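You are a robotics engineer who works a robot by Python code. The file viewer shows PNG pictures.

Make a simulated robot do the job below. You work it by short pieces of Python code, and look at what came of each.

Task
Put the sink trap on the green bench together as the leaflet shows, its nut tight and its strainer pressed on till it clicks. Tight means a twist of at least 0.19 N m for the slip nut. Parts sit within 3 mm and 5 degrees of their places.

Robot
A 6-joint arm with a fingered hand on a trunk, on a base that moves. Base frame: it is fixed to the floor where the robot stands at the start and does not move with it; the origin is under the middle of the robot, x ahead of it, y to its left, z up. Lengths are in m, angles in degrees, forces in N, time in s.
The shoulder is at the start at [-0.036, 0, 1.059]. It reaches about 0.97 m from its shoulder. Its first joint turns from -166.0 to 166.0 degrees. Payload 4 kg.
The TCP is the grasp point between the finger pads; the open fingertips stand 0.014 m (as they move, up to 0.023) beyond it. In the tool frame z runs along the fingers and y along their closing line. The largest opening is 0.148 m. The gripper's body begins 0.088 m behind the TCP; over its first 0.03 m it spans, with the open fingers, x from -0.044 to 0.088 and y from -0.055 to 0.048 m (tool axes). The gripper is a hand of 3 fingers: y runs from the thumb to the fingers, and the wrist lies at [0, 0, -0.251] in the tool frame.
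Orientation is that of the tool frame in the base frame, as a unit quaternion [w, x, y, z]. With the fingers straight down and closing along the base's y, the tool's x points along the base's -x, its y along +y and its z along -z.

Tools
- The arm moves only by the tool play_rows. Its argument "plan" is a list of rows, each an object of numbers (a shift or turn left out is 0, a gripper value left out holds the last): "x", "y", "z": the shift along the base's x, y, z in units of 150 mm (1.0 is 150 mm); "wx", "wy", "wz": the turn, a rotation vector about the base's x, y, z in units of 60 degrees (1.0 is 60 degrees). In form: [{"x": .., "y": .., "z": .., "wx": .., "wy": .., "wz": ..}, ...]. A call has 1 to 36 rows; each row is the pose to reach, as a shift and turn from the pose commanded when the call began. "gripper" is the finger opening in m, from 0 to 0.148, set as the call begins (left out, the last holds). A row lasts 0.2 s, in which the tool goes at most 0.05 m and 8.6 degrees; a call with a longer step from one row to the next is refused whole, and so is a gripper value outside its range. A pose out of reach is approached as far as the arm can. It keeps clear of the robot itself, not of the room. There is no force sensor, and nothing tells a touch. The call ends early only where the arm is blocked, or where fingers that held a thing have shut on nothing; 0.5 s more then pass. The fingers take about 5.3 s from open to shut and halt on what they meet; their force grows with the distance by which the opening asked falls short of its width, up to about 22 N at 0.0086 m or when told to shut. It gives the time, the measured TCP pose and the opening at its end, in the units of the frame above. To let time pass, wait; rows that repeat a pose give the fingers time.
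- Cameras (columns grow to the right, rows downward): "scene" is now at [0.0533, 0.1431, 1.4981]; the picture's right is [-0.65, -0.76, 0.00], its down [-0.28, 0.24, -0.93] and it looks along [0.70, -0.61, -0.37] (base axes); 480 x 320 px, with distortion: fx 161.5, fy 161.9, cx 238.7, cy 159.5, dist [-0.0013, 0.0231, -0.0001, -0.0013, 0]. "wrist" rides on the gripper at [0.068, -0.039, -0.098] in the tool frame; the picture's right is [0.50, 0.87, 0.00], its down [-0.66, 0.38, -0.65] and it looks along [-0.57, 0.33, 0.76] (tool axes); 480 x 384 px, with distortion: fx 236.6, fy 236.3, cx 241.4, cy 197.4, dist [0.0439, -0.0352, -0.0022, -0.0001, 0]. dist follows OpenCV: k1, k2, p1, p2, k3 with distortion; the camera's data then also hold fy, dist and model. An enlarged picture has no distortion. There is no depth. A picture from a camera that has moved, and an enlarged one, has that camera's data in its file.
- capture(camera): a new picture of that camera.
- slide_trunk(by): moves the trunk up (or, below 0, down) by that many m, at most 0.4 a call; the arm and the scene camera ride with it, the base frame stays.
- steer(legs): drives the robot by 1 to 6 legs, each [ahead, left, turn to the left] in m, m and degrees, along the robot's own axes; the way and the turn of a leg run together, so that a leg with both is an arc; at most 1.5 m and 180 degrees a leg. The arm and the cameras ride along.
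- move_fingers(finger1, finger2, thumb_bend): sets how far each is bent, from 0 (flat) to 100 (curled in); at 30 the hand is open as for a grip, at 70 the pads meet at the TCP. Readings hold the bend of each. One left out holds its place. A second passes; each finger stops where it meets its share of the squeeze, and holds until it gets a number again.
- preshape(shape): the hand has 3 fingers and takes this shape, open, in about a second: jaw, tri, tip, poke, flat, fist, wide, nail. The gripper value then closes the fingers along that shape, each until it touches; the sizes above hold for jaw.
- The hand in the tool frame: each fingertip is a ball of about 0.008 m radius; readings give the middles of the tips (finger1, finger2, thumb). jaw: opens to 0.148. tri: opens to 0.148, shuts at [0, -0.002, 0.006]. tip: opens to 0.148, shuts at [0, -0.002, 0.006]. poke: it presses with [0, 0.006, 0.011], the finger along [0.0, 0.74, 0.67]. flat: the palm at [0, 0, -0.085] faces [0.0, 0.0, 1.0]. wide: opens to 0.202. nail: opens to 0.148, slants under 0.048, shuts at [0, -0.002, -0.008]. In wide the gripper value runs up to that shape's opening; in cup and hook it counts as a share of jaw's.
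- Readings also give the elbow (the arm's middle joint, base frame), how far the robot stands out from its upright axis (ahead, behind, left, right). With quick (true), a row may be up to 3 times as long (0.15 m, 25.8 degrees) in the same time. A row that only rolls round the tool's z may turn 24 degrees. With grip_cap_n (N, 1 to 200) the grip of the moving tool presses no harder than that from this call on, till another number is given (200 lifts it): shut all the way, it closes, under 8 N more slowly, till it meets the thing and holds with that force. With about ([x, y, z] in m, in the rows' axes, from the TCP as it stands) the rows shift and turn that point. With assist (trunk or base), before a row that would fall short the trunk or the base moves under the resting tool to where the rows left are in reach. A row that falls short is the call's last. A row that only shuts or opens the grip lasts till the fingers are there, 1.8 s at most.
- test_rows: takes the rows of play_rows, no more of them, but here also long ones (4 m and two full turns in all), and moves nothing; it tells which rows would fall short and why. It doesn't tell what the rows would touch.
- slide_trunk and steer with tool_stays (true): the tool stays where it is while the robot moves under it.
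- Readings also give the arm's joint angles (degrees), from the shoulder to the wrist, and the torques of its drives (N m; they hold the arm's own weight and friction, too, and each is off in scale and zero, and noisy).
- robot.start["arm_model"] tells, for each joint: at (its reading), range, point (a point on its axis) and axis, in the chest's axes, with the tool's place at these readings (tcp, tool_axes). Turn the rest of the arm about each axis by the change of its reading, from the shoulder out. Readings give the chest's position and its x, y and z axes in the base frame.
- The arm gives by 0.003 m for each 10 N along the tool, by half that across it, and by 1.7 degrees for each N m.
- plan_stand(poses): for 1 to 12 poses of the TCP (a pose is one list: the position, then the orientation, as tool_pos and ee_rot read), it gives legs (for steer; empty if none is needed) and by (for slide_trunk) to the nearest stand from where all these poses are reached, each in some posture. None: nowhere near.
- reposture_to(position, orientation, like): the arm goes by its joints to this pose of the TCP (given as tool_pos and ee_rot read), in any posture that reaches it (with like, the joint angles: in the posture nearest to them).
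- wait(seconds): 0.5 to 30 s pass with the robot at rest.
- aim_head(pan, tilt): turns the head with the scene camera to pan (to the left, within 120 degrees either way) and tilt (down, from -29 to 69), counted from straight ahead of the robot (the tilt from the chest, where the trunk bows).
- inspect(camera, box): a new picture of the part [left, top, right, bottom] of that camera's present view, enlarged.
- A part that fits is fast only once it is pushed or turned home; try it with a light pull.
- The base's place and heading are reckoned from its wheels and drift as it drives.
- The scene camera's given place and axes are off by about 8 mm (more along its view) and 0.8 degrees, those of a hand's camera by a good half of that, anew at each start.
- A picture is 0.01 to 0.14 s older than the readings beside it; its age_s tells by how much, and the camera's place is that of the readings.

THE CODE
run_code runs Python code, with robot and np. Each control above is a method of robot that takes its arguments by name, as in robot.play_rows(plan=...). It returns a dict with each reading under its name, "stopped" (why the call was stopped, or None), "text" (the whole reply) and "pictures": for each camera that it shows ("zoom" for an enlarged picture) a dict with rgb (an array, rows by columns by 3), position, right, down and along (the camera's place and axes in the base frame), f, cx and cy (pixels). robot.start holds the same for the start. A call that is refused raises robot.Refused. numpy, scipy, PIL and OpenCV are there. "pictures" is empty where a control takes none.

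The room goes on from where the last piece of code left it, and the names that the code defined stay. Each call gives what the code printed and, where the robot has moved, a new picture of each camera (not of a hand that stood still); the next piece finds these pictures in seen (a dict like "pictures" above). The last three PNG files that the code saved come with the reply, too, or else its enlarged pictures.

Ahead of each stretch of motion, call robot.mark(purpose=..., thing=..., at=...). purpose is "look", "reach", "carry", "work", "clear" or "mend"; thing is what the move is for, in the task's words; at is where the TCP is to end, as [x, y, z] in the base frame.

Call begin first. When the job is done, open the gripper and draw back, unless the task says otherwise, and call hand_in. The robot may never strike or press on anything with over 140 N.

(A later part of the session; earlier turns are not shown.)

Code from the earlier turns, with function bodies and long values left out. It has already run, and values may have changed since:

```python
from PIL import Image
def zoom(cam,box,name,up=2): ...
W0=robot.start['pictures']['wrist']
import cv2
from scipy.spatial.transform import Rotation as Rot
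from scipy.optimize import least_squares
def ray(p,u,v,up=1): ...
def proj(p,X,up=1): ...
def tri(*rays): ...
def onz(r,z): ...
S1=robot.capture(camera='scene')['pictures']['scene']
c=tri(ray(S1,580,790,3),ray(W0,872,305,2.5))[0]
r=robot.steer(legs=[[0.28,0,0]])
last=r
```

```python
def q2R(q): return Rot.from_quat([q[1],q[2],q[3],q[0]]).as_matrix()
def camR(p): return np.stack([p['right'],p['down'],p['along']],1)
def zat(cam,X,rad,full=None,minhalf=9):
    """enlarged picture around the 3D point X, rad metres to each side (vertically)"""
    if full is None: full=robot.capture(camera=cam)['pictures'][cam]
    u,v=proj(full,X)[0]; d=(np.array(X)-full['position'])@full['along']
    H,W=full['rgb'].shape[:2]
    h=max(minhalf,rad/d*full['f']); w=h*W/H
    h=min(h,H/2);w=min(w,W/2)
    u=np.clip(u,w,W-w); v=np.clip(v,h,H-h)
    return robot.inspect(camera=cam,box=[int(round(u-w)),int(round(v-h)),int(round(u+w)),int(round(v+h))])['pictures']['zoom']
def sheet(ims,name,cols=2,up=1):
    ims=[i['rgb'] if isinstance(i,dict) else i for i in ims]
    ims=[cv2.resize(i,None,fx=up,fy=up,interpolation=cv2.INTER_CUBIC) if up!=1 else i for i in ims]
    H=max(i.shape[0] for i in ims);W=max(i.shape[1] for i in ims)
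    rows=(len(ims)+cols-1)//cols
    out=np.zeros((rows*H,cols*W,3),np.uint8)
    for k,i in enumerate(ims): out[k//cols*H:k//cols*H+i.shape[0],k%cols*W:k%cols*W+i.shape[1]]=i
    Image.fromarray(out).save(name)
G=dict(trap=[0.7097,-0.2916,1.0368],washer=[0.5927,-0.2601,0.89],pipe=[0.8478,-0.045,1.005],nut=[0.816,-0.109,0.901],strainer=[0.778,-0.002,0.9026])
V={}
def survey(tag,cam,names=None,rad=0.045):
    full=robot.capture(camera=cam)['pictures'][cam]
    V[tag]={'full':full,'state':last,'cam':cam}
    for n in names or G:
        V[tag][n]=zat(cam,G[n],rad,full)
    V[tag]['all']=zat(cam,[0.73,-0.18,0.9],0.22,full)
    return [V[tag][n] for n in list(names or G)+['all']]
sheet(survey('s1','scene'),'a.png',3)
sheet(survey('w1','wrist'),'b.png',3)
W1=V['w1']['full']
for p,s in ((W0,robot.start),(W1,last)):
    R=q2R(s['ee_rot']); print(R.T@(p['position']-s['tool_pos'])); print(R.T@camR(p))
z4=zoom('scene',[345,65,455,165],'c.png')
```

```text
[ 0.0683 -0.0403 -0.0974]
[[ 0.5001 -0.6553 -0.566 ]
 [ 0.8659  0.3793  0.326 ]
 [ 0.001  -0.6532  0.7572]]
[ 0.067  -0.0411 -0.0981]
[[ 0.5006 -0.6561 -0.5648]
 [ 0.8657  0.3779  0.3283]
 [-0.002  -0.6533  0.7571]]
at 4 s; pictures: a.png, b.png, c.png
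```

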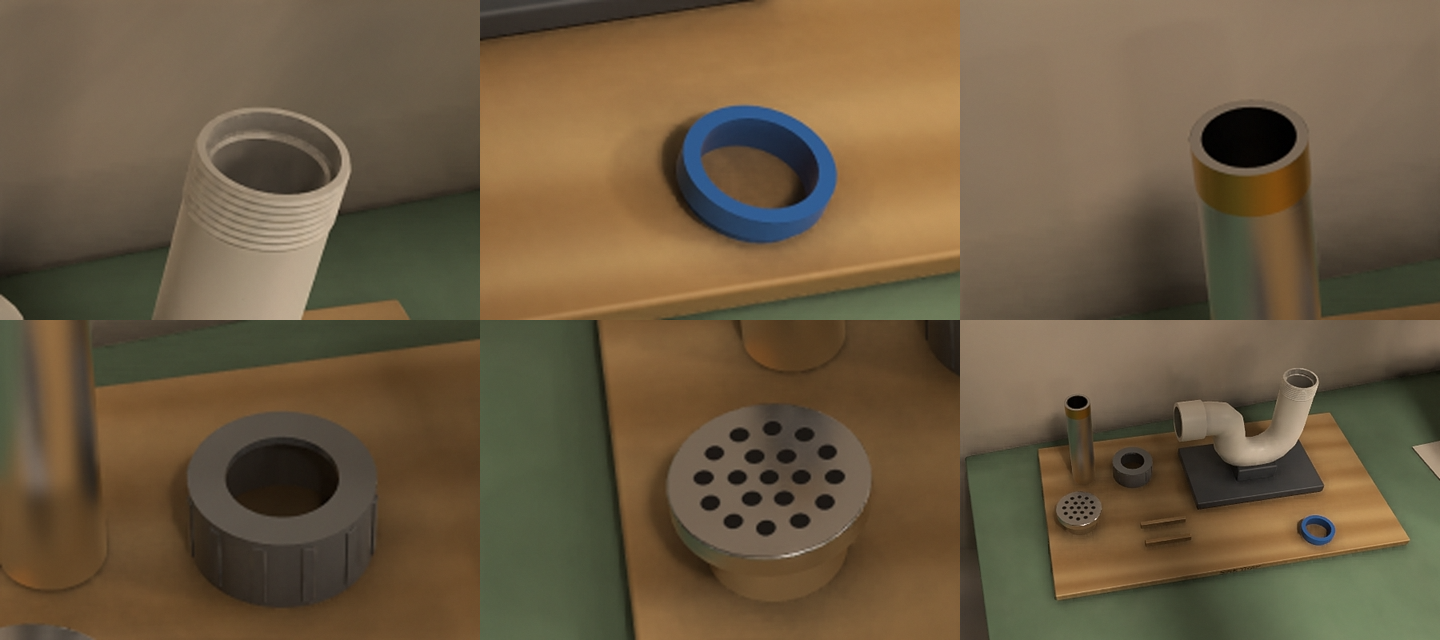

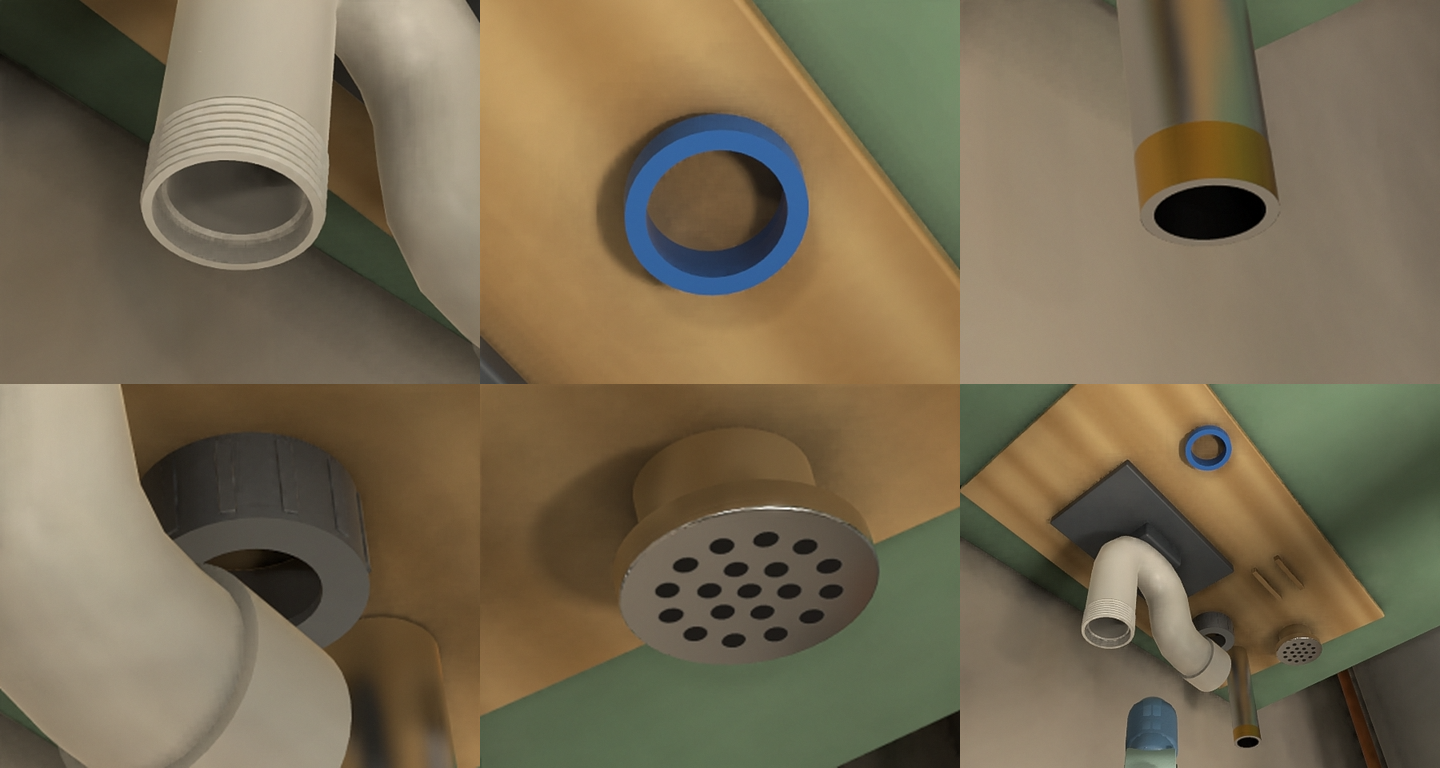

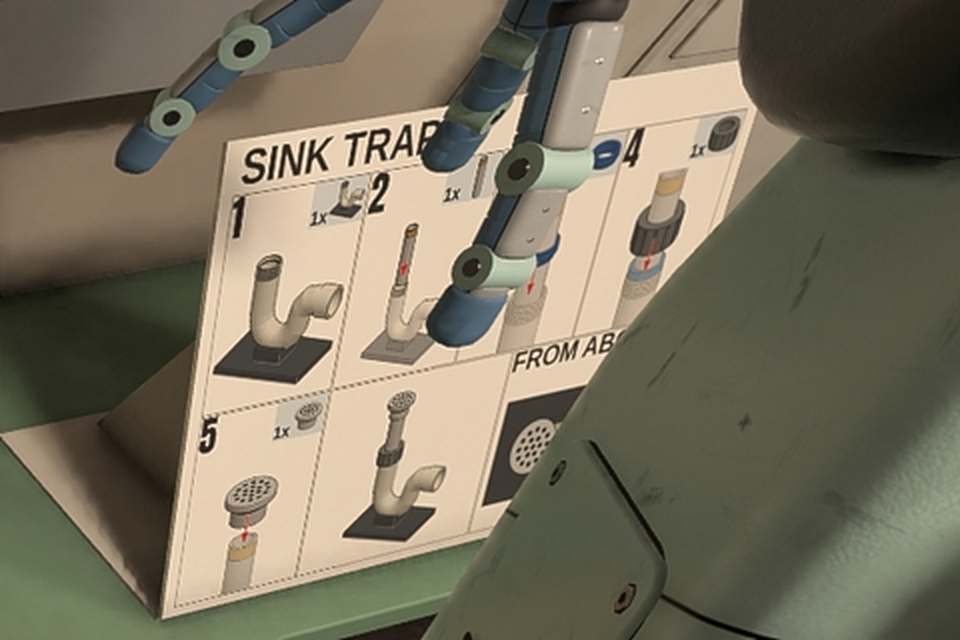

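```python
from scipy.ndimage import map_coordinates, gaussian_filter
def circ(C,r,n=(0,0,1),th=None):
    n=np.array(n,float);n/=np.linalg.norm(n)
    a=np.array([1.,0,0]);a-=n*(a@n);a/=np.linalg.norm(a);b=np.cross(n,a)
    if th is None: th=np.linspace(0,2*np.pi,120,endpoint=False)
    return np.array(C)+r*(np.outer(np.cos(th),a)+np.outer(np.sin(th),b))
def edges(p,uv,nrm,w,sig=1.0):
    im=gaussian_filter(p['rgb'].astype(float),(sig,sig,0))
    s=np.arange(-w-1,w+1.01,0.25)
    P=uv[:,None,:]+s[None,:,None]*nrm[:,None,:]
    pr=np.stack([map_coordinates(im[...,c],[P[...,1],P[...,0]],order=3,mode='nearest') for c in range(3)],-1)
    g=np.linalg.norm(np.gradient(pr,axis=1),axis=2)*4
    k=np.argmax(g*np.exp(-(s/(2*w))**2),1)
    ok=(k>1)&(k<len(s)-2); k=np.clip(k,1,len(s)-2); i=np.arange(len(k))
    for _ in range(4):
        k=np.clip(k+(g[i,k+1]>g[i,k]).astype(int)-(g[i,k-1]>g[i,k]).astype(int),1,len(s)-2)
    d=0.5*(g[i,k-1]-g[i,k+1])/(g[i,k-1]-2*g[i,k]+g[i,k+1]-1e-9)
    e=uv+(s[k]+np.clip(d,-1,1)*.25)[:,None]*nrm
    H,W=im.shape[:2]
    ok&=(g[i,k]>2.0)&(e[:,0]>2)&(e[:,0]<W-3)&(e[:,1]>2)&(e[:,1]<H-3)
    return e,ok
def cn(p,C,r,n,th):
    uv=proj(p,circ(C,r,n,th)); t=proj(p,circ(C,r,n,th+1e-3))-uv; t/=np.linalg.norm(t,axis=1)[:,None]
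    return uv,np.stack([t[:,1],-t[:,0]],1)
def fitc(p,C,radii,n=(0,0,1),ws=(7,4,2.5,2),arcs=None,mask=None):
    """concentric coplanar circles at the height of C; returns centre, radii, and a drawing"""
    C=np.array(C,float); x=np.r_[C[:2],radii]
    th=np.linspace(0,2*np.pi,120,endpoint=False) if arcs is None else np.radians(np.concatenate([np.arange(a,b,3.) for a,b in arcs]))
    for w in ws:
        E=[]
        for r in x[2:]:
            uv,nr=cn(p,[x[0],x[1],C[2]],r,n,th); e,ok=edges(p,uv,nr,w)
            if mask is not None: ok&=mask(e)
            E.append((e,ok))
        def res(y):
            o=[]
            for r,(e,ok) in zip(y[2:],E):
                uv,nr=cn(p,[y[0],y[1],C[2]],r,n,th); o.append(((e-uv)*nr).sum(1)[ok])
            return np.concatenate(o)
        s=least_squares(res,x,loss='cauchy',f_scale=max(.4,w/4),x_scale=1e-3); x=s.x
    Cc=np.array([x[0],x[1],C[2]]); im=p['rgb'].copy()
    for r in x[2:]:
        for u,v in proj(p,circ(Cc,r,n))[::3]: cv2.circle(im,(int(u*16),int(v*16)),10,(255,0,0),-1,cv2.LINE_AA,4)
    c=camR(p).T@(Cc-p['position'])
    return dict(C=Cc,r=x[2:],im=im,xy=c[:2]/c[2],rd=x[2:]/c[2],med=float(np.median(abs(s.fun))),inl=float(np.mean(abs(s.fun)<.7)),p=p)
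RAD=dict(trap=[0.0222,0.0192],washer=[0.0215,0.0165],pipe=[0.016,0.0128],nut=[0.0278,0.0167],strainer=[0.029])
def fit_at(tag,n,uv=None,**k):
    p=V[tag][n]; C=G[n] if uv is None else onz(ray(p,*uv),G[n][2])
    f=fitc(p,C,RAD[n],**k); F[tag,n]=f; print(tag,n,f['C'],f['r']*1000,round(f['med'],2),round(f['inl'],2)); return f['im']
F={}
sheet([fit_at('s1',n,uv) for n,uv in dict(trap=(273,154),washer=(280,163),pipe=(289,137),nut=(282,159),strainer=(290,158)).items()],'a.png',3)
sheet([fit_at('w1',n,uv) for n,uv in dict(trap=(233,210),washer=(237,213),pipe=(250,212),nut=(252,204),strainer=(269,206)).items()],'b.png',3)
for n in G:
    print(n,tri(*[(F[t,n]['p']['position'],(lambda d:d/np.linalg.norm(d))(F[t,n]['C']-F[t,n]['p']['position'])) for t in ('s1','w1')]))
```

```text
s1 trap [ 0.7069 -0.3016  1.0368] [21.5431 19.2368] 0.31 0.82
s1 washer [ 0.5871 -0.2701  0.89  ] [21.638  16.6559] 0.18 0.98
s1 pipe [ 0.8483 -0.0613  1.005 ] [13.4218 13.4218] 0.19 1.0
s1 nut [ 0.8127 -0.1214  0.901 ] [28.3629 17.0209] 0.22 0.98
s1 strainer [ 0.7719 -0.0136  0.9026] [29.9468] 0.48 0.69
w1 trap [ 0.7177 -0.2889  1.0368] [21.4778 19.1099] 0.16 0.82
w1 washer [ 0.5979 -0.2567  0.89  ] [21.634  16.6444] 0.07 0.99
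w1 pipe [ 0.8552 -0.037   1.005 ] [16.7208 13.3069] 0.17 0.92
w1 nut [ 0.8199 -0.1027  0.901 ] [28.2894 17.0113] 0.1 0.95
w1 strainer [0.7784 0.0071 0.9026] [29.8109] 0.42 0.71
trap (array([ 0.7024, -0.2938,  1.0462]), [0.0031, 0.0031])
washer (array([ 0.5873, -0.262 ,  0.9021]), [0.0053, 0.0053])
pipe (array([ 0.8338, -0.0548,  1.0183]), [0.0008, 0.0008])
nut (array([ 0.8027, -0.1147,  0.9154]), [0.002, 0.002])
strainer (array([ 0.7628, -0.0093,  0.917 ]), [0.002, 0.002])
at 4 s; pictures: a.png, b.png
```

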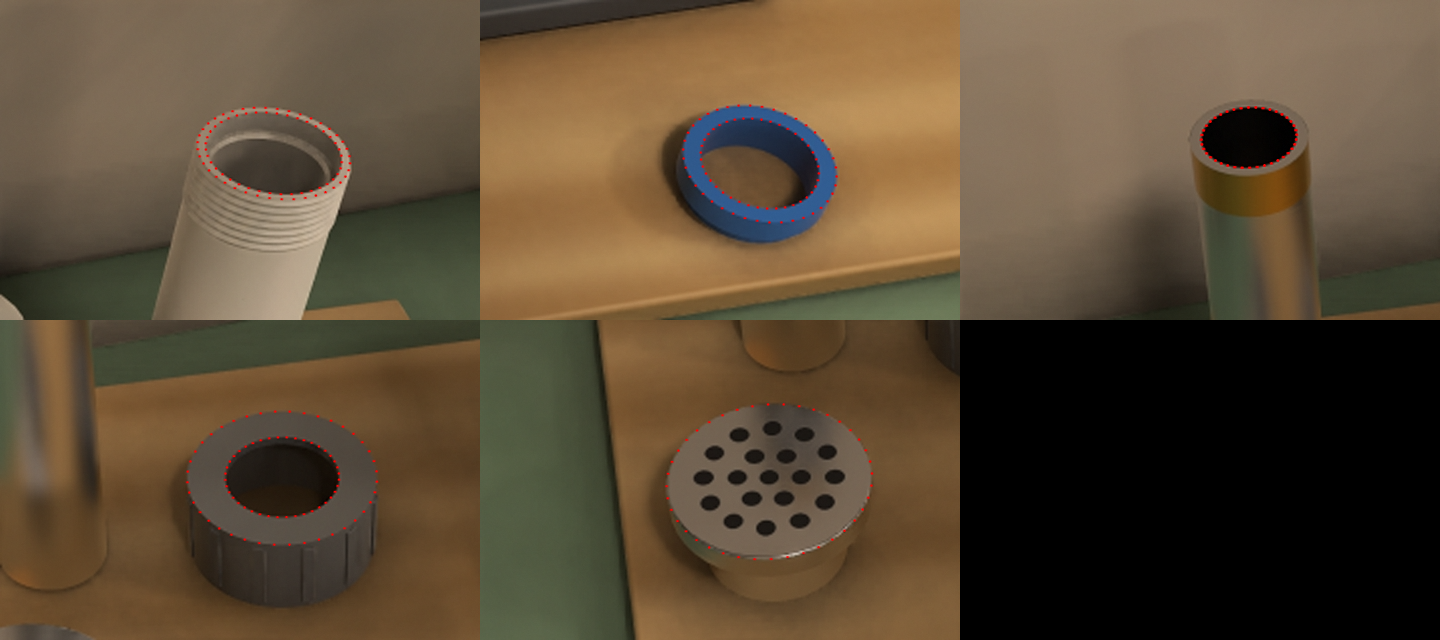

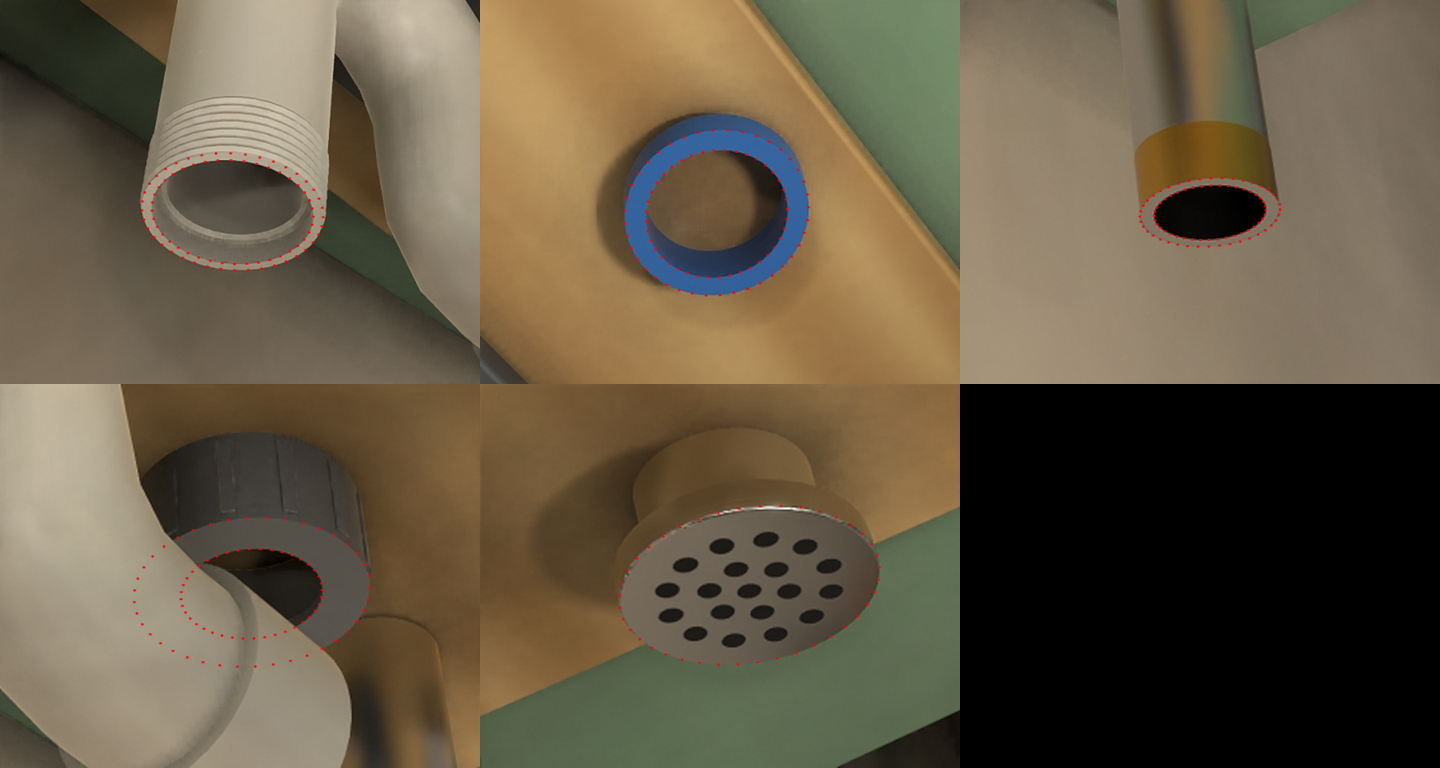

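```python
R0=q2R([0,0,1,0])
def Ryaw(yaw,tilt=(0,0)): return Rot.from_rotvec(np.radians([tilt[0],tilt[1],0])).as_matrix()@Rot.from_euler('z',yaw,degrees=True).as_matrix()@R0
cmd=dict(p=np.array(last['tool_pos']),R=q2R(last['ee_rot']))
LOG=[]
def send(poses,gripper=None,quiet=False,**kw):
    """poses: list of (p,R) in the base frame"""
    global last
    plan=[]
    for p,R in poses:
        d=(np.array(p)-cmd['p'])/0.15; w=np.degrees(Rot.from_matrix(R@cmd['R'].T).as_rotvec())/60
        plan.append(dict(x=float(d[0]),y=float(d[1]),z=float(d[2]),wx=float(w[0]),wy=float(w[1]),wz=float(w[2])))
    if kw.pop('test',False): return robot.test_rows(plan=plan)['text']
    if gripper is not None: kw['gripper']=gripper
    r=robot.play_rows(plan=plan,**kw); last=r
    cmd['p']=np.array(poses[-1][0],float); cmd['R']=poses[-1][1]
    LOG.append((cmd['p'].copy(),cmd['R'].copy(),{k:v for k,v in r.items() if k not in('pictures',)}))
    if not quiet: show(r)
    return r
def show(r):
    e=np.degrees(Rot.from_matrix(q2R(r['ee_rot'])@cmd['R'].T).as_rotvec())
    print('t',r['clock'],'stopped',r['stopped'],'pos',r['tool_pos'],'err mm',np.round((np.array(r['tool_pos'])-cmd['p'])*1000,1),'rot err',np.round(e,2),'grip',r['grip_width'],'bend',r['bend'])
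    print('   tips',r['fingertips'],'\n   q',r['joint angles'],'tau',r['joint torques'],'chest',r['chest position'])
def path(pts,R1=None,step=0.04,astep=7.5,smooth=True,minrows=1):
    """rows along a rounded polyline from the commanded pose, easing in and out"""
    P=np.array([cmd['p']]+[np.array(p,float) for p in pts])
    if smooth and len(P)>2:
        Q=[P[0]]
        for a,b,c in zip(P[:-2],P[1:-1],P[2:]):
            la,lc=np.linalg.norm(a-b),np.linalg.norm(c-b); rr=min(0.03 if smooth is True else smooth,la/2,lc/2)
            A=b+(a-b)/la*rr;Cc=b+(c-b)/lc*rr
            Q+=[(1-t)**2*A+2*t*(1-t)*b+t*t*Cc for t in np.linspace(0,1,8)]
        P=np.array(Q+[P[-1]])
    L=np.r_[0,np.cumsum(np.linalg.norm(np.diff(P,axis=0),axis=1))]+np.arange(len(P))*1e-12
    R1=cmd['R'] if R1 is None else R1
    w=Rot.from_matrix(R1@cmd['R'].T).as_rotvec()
    n=max(minrows,int(np.ceil(1.3*max(L[-1]/step,np.degrees(np.linalg.norm(w))/astep))))
    t=np.arange(1,n+1)/n; s=0.4*t+0.6*(3*t**2-2*t**3)
    return [(np.array([np.interp(si*L[-1],L,P[:,k]) for k in range(3)]),Rot.from_rotvec(w*si).as_matrix()@cmd['R']) for si in s]
print(send([([0.67,-0.20,1.14],Ryaw(15)),([0.845,-0.047,1.06],Ryaw(30)),([0.845,-0.047,1.0],Ryaw(30)),([0.845,-0.047,1.15],Ryaw(30)),([0.71,-0.29,1.2],Ryaw(30)),([0.71,-0.29,1.04],Ryaw(30)),([0.593,-0.26,0.9],Ryaw(30)),([0.816,-0.109,0.9],Ryaw(30))],test=True))
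robot.mark(purpose='reach',thing='pipe of the sink trap',at=[0.845,-0.047,1.0])
try:
    r=send(path([[0.67,-0.20,1.14]],Ryaw(15)),gripper=0.148)
except robot.Refused as e: print('refused',e)
print(last['text'])
sheet(survey('w2','wrist'),'b.png',3)
```

```text
every row is in reach
fingertips at the last pose, as now bent (base frame): [[0.734, -0.109, 0.895], [0.857, -0.038, 0.895], [0.857, -0.18, 0.895]]
t 5.7 stopped None pos [0.6713, -0.2003, 1.1394] err mm [ 1.3 -0.3 -0.6] rot err [0.08 0.24 0.17] grip 0.1477 bend [30.0, 30.0, 30.0]
   tips [[0.0704, 0.0411, 0.0054], [-0.0711, 0.0405, 0.0055], [0.0004, -0.0826, 0.0061]] 
   q [29.6, 4.3, 0.0, 87.0, 5.0, 80.2, -134.9] tau [0.4, -13.99, 0.97, -6.73, -0.01, -0.05, -0.04] chest [0.2191, 0.001, 1.0639]
clock: 5.7
tool_pos: [0.6713, -0.2003, 1.1394]
ee_rot: [-0.002, -0.132, 0.991, 0.001]
grip_width: 0.1477
shape: jaw
bend: [30.0, 30.0, 30.0]
fingertips: [[0.0704, 0.0411, 0.0054], [-0.0711, 0.0405, 0.0055], [0.0004, -0.0826, 0.0061]]
joint angles: [29.6, 4.3, 0.0, 87.0, 5.0, 80.2, -134.9]
joint torques: [0.4, -13.99, 0.97, -6.73, -0.01, -0.05, -0.04]
elbow: [0.3683, -0.0349, 1.4144]
joints allow a turn about the tool's z of: [300.0, -30.0]
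trunk travel left (down, up): [-0.211, 0.106]
robot x, y, heading: [0.2869, -0.0011, 0.4]
stands out: [0.455, 0.306, 0.356, 0.293]
chest position: [0.2191, 0.001, 1.0639]
chest axes: [[0.9846, 0.0055, -0.1746], [-0.0056, 1.0, 0.0001], [0.1746, 0.0009, 0.9846]]
head pan, tilt: [-32.0, 51.9]
at 6 s; pictures: scene, wrist, b.png
```

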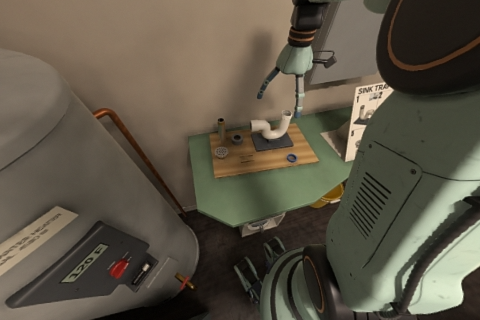

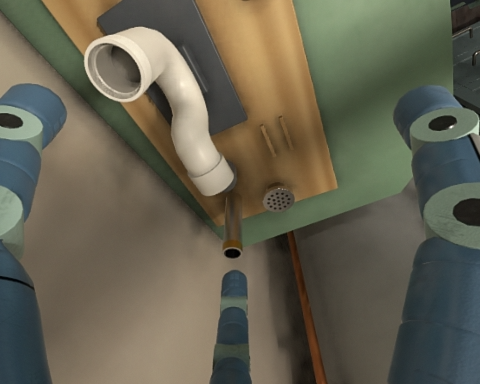

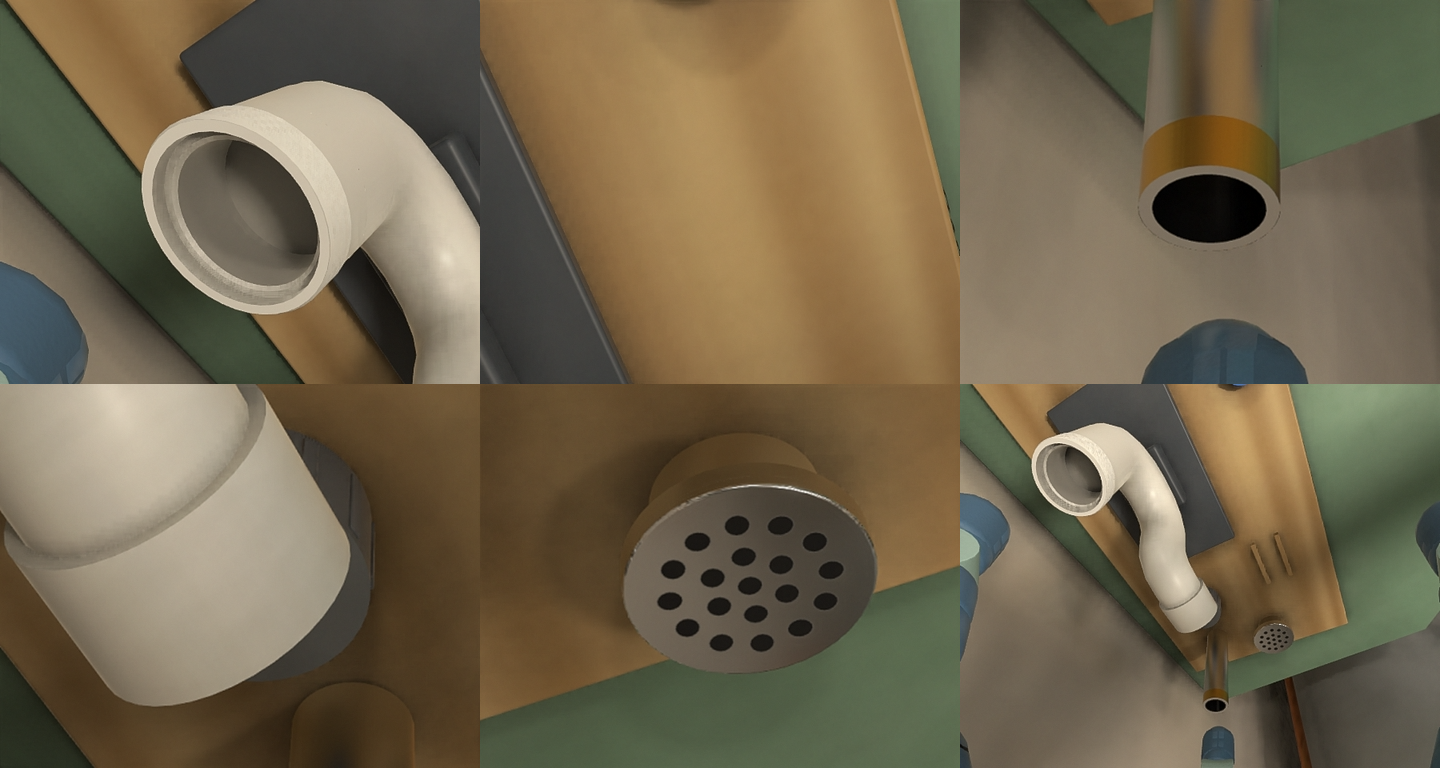

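```python
from scipy import ndimage as ndi
def fit_holes(p,C):
    g=gaussian_filter(p['rgb'].astype(float).mean(2),0.7)
    poly=proj(p,circ(C,0.026)); m=np.zeros(g.shape,np.uint8); cv2.fillPoly(m,[poly.round().astype(np.int32)],1); m=m>0
    px=np.sqrt(m.sum()/np.pi)/0.026; k=int(px*0.011)|1
    bg=ndi.grey_closing(g,size=(k,k)); dk=np.percentile(g[m],6)
    b=(g<(bg+dk)/2)&(bg-g>8)&m
    lab,n=ndi.label(b); pts=[]
    for i in range(1,n+1):
        yy,xx=np.nonzero(lab==i)
        if 0.4<len(xx)/(np.pi*(0.003*px)**2)<1.9: pts.append(onz(ray(p,xx.mean(),yy.mean()),C[2]))
    pts=np.array(pts); x=np.r_[C[:2],0.0194]
    def res(y):
        d=np.linalg.norm(pts[:,:2]-y[:2],axis=1); return np.where(d>0.0145,d-y[2],np.where(d>0.005,d-y[2]*0.49,d))*1000
    s=least_squares(res,x,loss='cauchy',f_scale=.3,x_scale=1e-3);x=s.x
    Cc=np.array([x[0],x[1],C[2]]); im=p['rgb'].copy()
    for u,v in np.r_[proj(p,circ(Cc,x[2]))[::3],proj(p,pts)]: cv2.circle(im,(int(u*16),int(v*16)),12,(255,0,0),-1,cv2.LINE_AA,4)
    c=camR(p).T@(Cc-p['position'])
    return dict(C=Cc,r=x[2:],im=im,xy=c[:2]/c[2],rd=x[2:]/c[2],med=float(np.median(abs(s.fun))),inl=len(pts),p=p)
RAD=dict(trap=[0.0192,0.0215],washer=[0.01665,0.0216],pipe=[0.0133],nut=[0.017,0.0283])
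def fit_at(tag,n,uv=None,**k):
    p=V[tag][n]; C=G[n] if uv is None else onz(ray(p,*uv),G[n][2])
    f=fit_holes(p,np.array(C)) if n=='strainer' else fitc(p,C,RAD[n],**k)
    F[tag,n]=f; print(tag,n,f['C'],f['r']*1000,round(f['med'],2),round(f['inl'],2)); return f['im']
ims=[fit_at('s1','pipe',(289,137)),fit_at('w1','pipe',(250,212)),fit_at('s1','strainer',(290,158)),fit_at('w1','strainer',(269,206))]
ims+=[fit_at('w2',n,uv) for n,uv in dict(trap=(239,215),pipe=(250,207),strainer=(269,202)).items()]
sheet(ims,'a.png',3)
def fray(t,n):
    f=F[t,n]; d=f['C']-f['p']['position']; return f['p']['position'],d/np.linalg.norm(d)
for n in ('trap','pipe','strainer'): print(n,tri(fray('w1',n),fray('w2',n)))
p=V['w2']['full'];s=last
R=q2R(s['ee_rot']); print(R.T@(p['position']-s['tool_pos'])); print(R.T@camR(p))
sheet(survey('s2','scene'),'b.png',3)
V['s2']['hand']=zat('scene',cmd['p']+[0,0,0.05],0.11); sheet([V['s2']['hand']],'c.png',1,2)
for t in ('s1','s2'): print({k:v for k,v in V[t]['full'].items() if k in('position','right','down','along')})
```

```text
s1 pipe [ 0.8483 -0.0613  1.005 ] [13.4218] 0.19 1.0
w1 pipe [ 0.8551 -0.037   1.005 ] [13.3032] 0.12 1.0
s1 strainer [ 0.7728 -0.0139  0.9026] [19.2204] 0.05 19
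w1 strainer [0.7793 0.0081 0.9026] [19.0925] 0.05 19
w2 trap [ 0.7164 -0.29    1.0368] [19.2066 21.6381] 0.22 0.88
w2 pipe [ 0.8514 -0.0395  1.005 ] [13.4437] 0.08 1.0
w2 strainer [0.775  0.0053 0.9026] [19.2328] 0.03 19
trap (array([ 0.7154, -0.2897,  1.0387]), [0.0, 0.0])
pipe (array([ 0.8437, -0.0467,  1.0126]), [0.0001, 0.0001])
strainer (array([ 0.7701, -0.0027,  0.9128]), [0.0, 0.0])
[ 0.0687 -0.0393 -0.0976]
[[ 0.4986 -0.6561 -0.5665]
 [ 0.8668  0.377   0.3264]
 [-0.0006 -0.6537  0.7567]]
{'position': array([0.3283, 0.1684, 1.4486]), 'right': array([-0.5251, -0.8511,  0.0002]), 'down': array([-0.6702,  0.4134, -0.6164]), 'along': array([ 0.5245, -0.3237, -0.7874])}
{'position': array([0.3281, 0.1683, 1.4486]), 'right': array([-0.5251, -0.851 , -0.0001]), 'down': array([-0.6699,  0.4134, -0.6167]), 'along': array([ 0.5249, -0.3238, -0.7872])}
at 6 s; pictures: a.png, b.png, c.png
```

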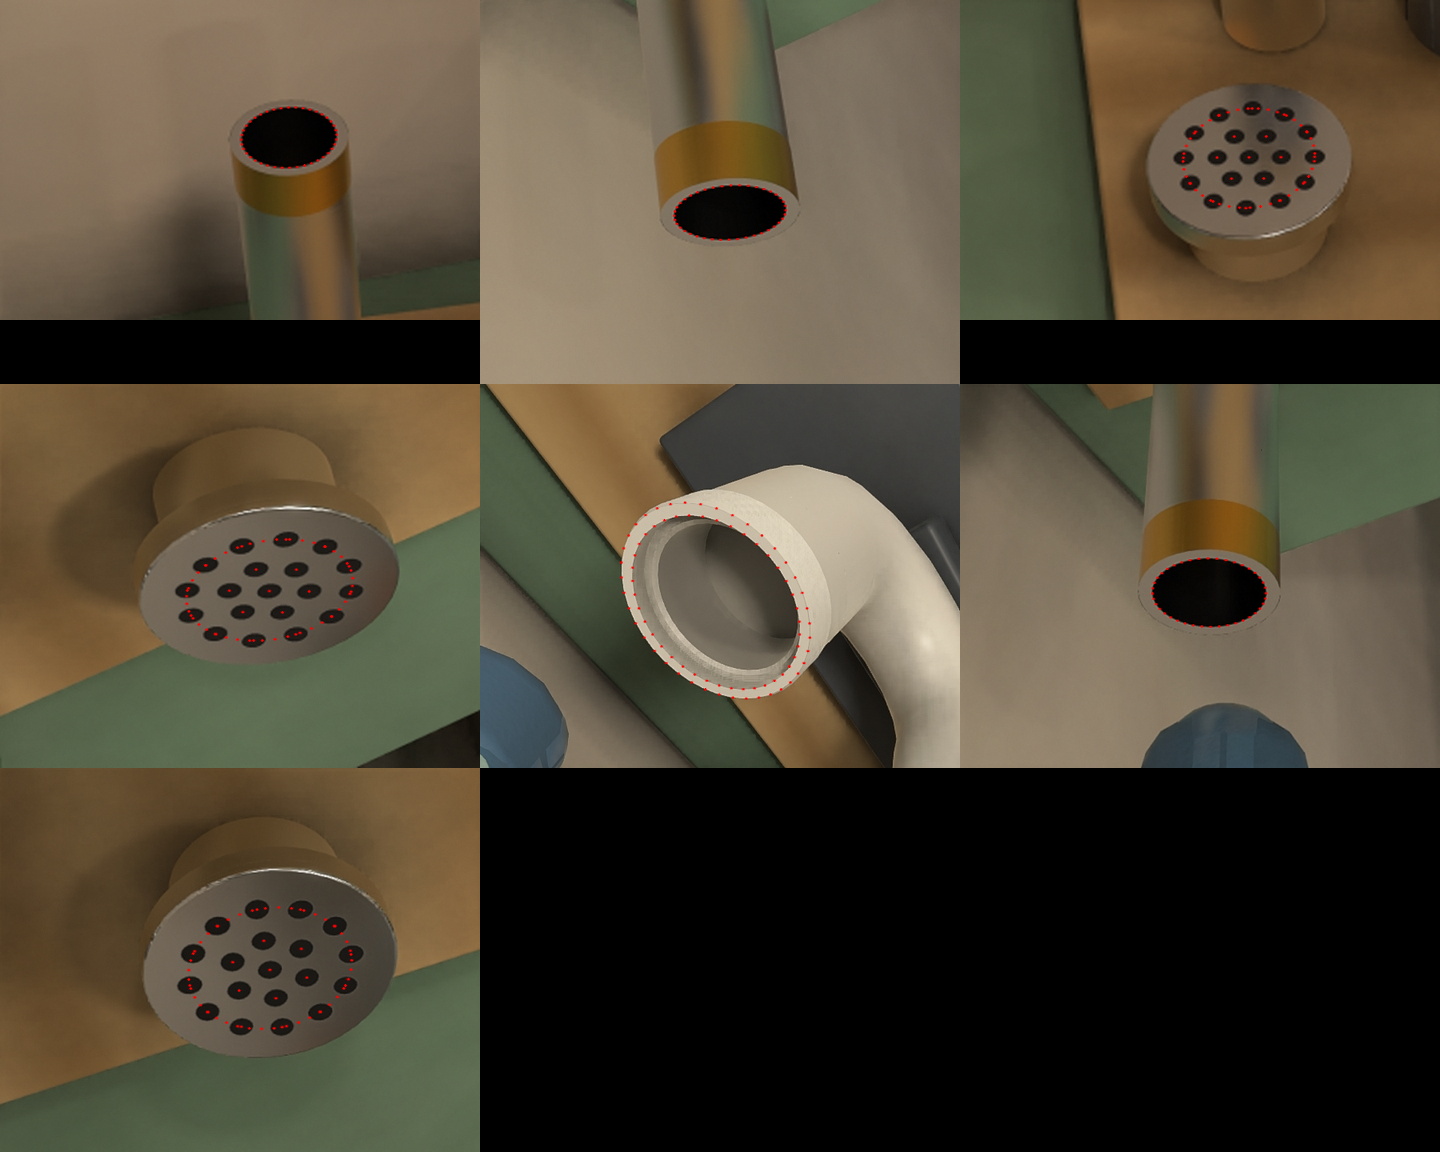

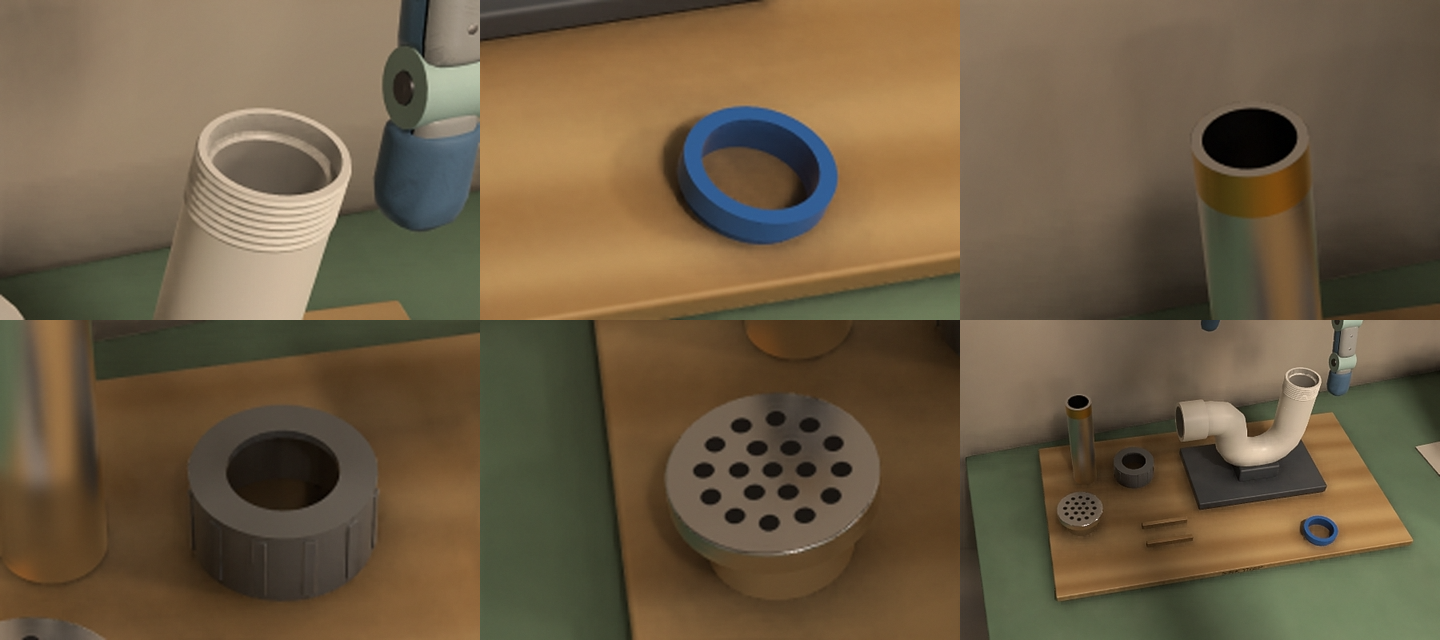

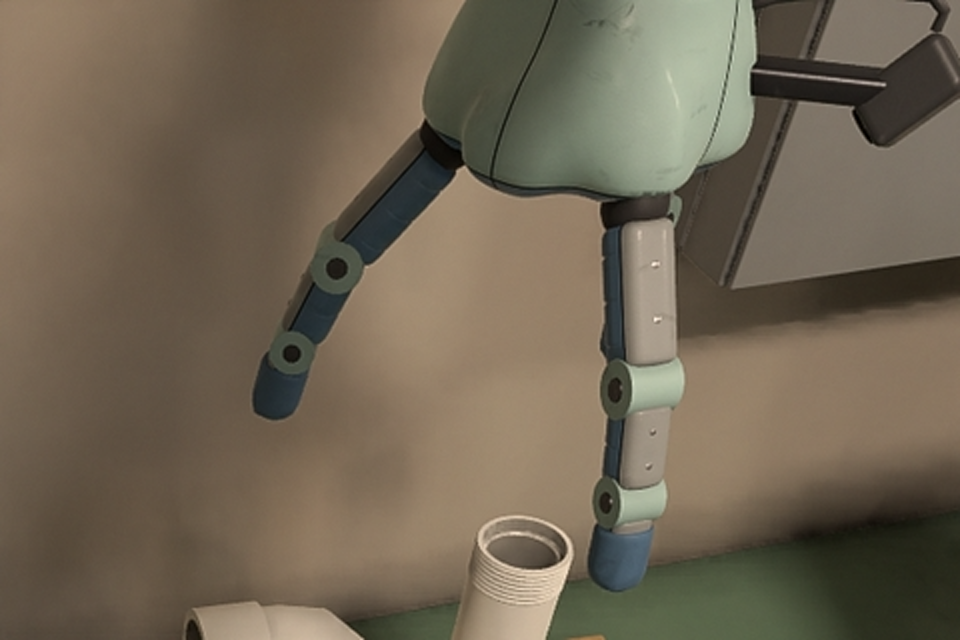

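```python
a=onz(ray(V['w2']['trap'],0,175),0.875); b=onz(ray(V['w2']['pipe'],180,140),0.875)
d=(b-a)/np.linalg.norm(b-a); nw=np.array([d[1],-d[0],0]); print(a,b,nw,'wall from pipe',(a-[0.843,-0.047,0])@nw,'from trap',(a-[0.715,-0.29,0])@nw)
G.update(trap=[0.7154,-0.2897,1.0387],pipe=[0.8437,-0.0467,1.0126],strainer=[0.7701,-0.0027,0.9128],nut=[0.811,-0.11,0.91],washer=[0.595,-0.26,0.897])
if (a-[0.843,-0.047,0])@nw>0.085:
    r=send(path([[0.842,-0.048,1.058]],Ryaw(30),step=0.022),gripper=0.06)
    print(last['text'])
```

```text
[ 0.8508 -0.3968  0.875 ] [0.9712 0.0368 0.875 ] [ 0.9636 -0.2675  0.    ] wall from pipe 0.10109429487456885 from trap 0.15942068579686294
t 9.2 stopped None pos [0.8408, -0.0482, 1.0577] err mm [-1.2 -0.2 -0.3] rot err [-0.06  0.22 -0.09] grip 0.0592 bend [54.0, 54.0, 54.0]
   tips [[0.0327, 0.0197, 0.0058], [-0.0331, 0.0187, 0.0062], [0.0004, -0.0387, 0.0062]] 
   q [5.5, 25.9, 0.0, 65.4, 0.9, 78.8, -125.2] tau [-0.46, -20.72, 0.57, -7.67, 0.1, 0.1, -0.04] chest [0.2191, 0.0011, 1.0639]
clock: 9.2
tool_pos: [0.8408, -0.0482, 1.0577]
ee_rot: [-0.002, -0.258, 0.966, 0.0]
grip_width: 0.0592
shape: jaw
bend: [54.0, 54.0, 54.0]
fingertips: [[0.0327, 0.0197, 0.0058], [-0.0331, 0.0187, 0.0062], [0.0004, -0.0387, 0.0062]]
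joint angles: [5.5, 25.9, 0.0, 65.4, 0.9, 78.8, -125.2]
joint torques: [-0.46, -20.72, 0.57, -7.67, 0.1, 0.1, -0.04]
elbow: [0.4945, -0.0137, 1.3389]
joints allow a turn about the tool's z of: [290.0, -40.0]
trunk travel left (down, up): [-0.211, 0.106]
robot x, y, heading: [0.2869, -0.001, 0.4]
stands out: [0.606, 0.306, 0.357, 0.26]
chest position: [0.2191, 0.0011, 1.0639]
chest axes: [[0.9846, 0.0055, -0.1746], [-0.0056, 1.0, 0.0], [0.1746, 0.001, 0.9846]]
head pan, tilt: [-32.0, 51.9]
at 9 s; pictures: scene, wrist
```

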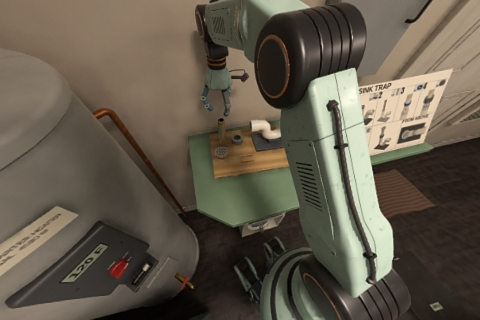

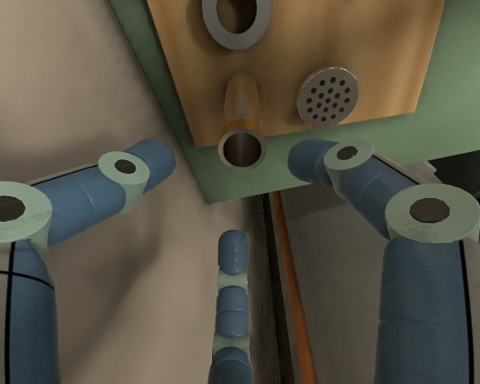

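```python
survey('w3','wrist',['pipe','strainer','nut'],rad=0.04)
survey('s3','scene',['pipe','strainer','nut'],rad=0.04)
def tipsW(s): return np.array(s['tool_pos'])+np.array(s['fingertips'])@q2R(s['ee_rot']).T
def drawball(p,X,r=0.008,im=None):
    im=p['rgb'].copy() if im is None else im
    d=X-p['position'];L=np.linalg.norm(d)
    for u,v in proj(p,circ(p['position']+d*(1-r*r/L/L),r*np.sqrt(1-r*r/L/L),d))[::2]: cv2.circle(im,(int(u*16),int(v*16)),10,(255,0,0),-1,cv2.LINE_AA,4)
    return im
ims=[]
for t in ('w3','s3'):
    for i,X in enumerate(tipsW(last)):
        V[t]['tip%d'%i]=zat(V[t]['cam'],X,0.025,V[t]['full']); ims.append(drawball(V[t]['tip%d'%i],X))
sheet(ims,'a.png',3)
sheet([V[t][n] for t in ('w3','s3') for n in ['pipe','strainer','nut']],'b.png',3)
```

```text
at 9 s; pictures: a.png, b.png
```

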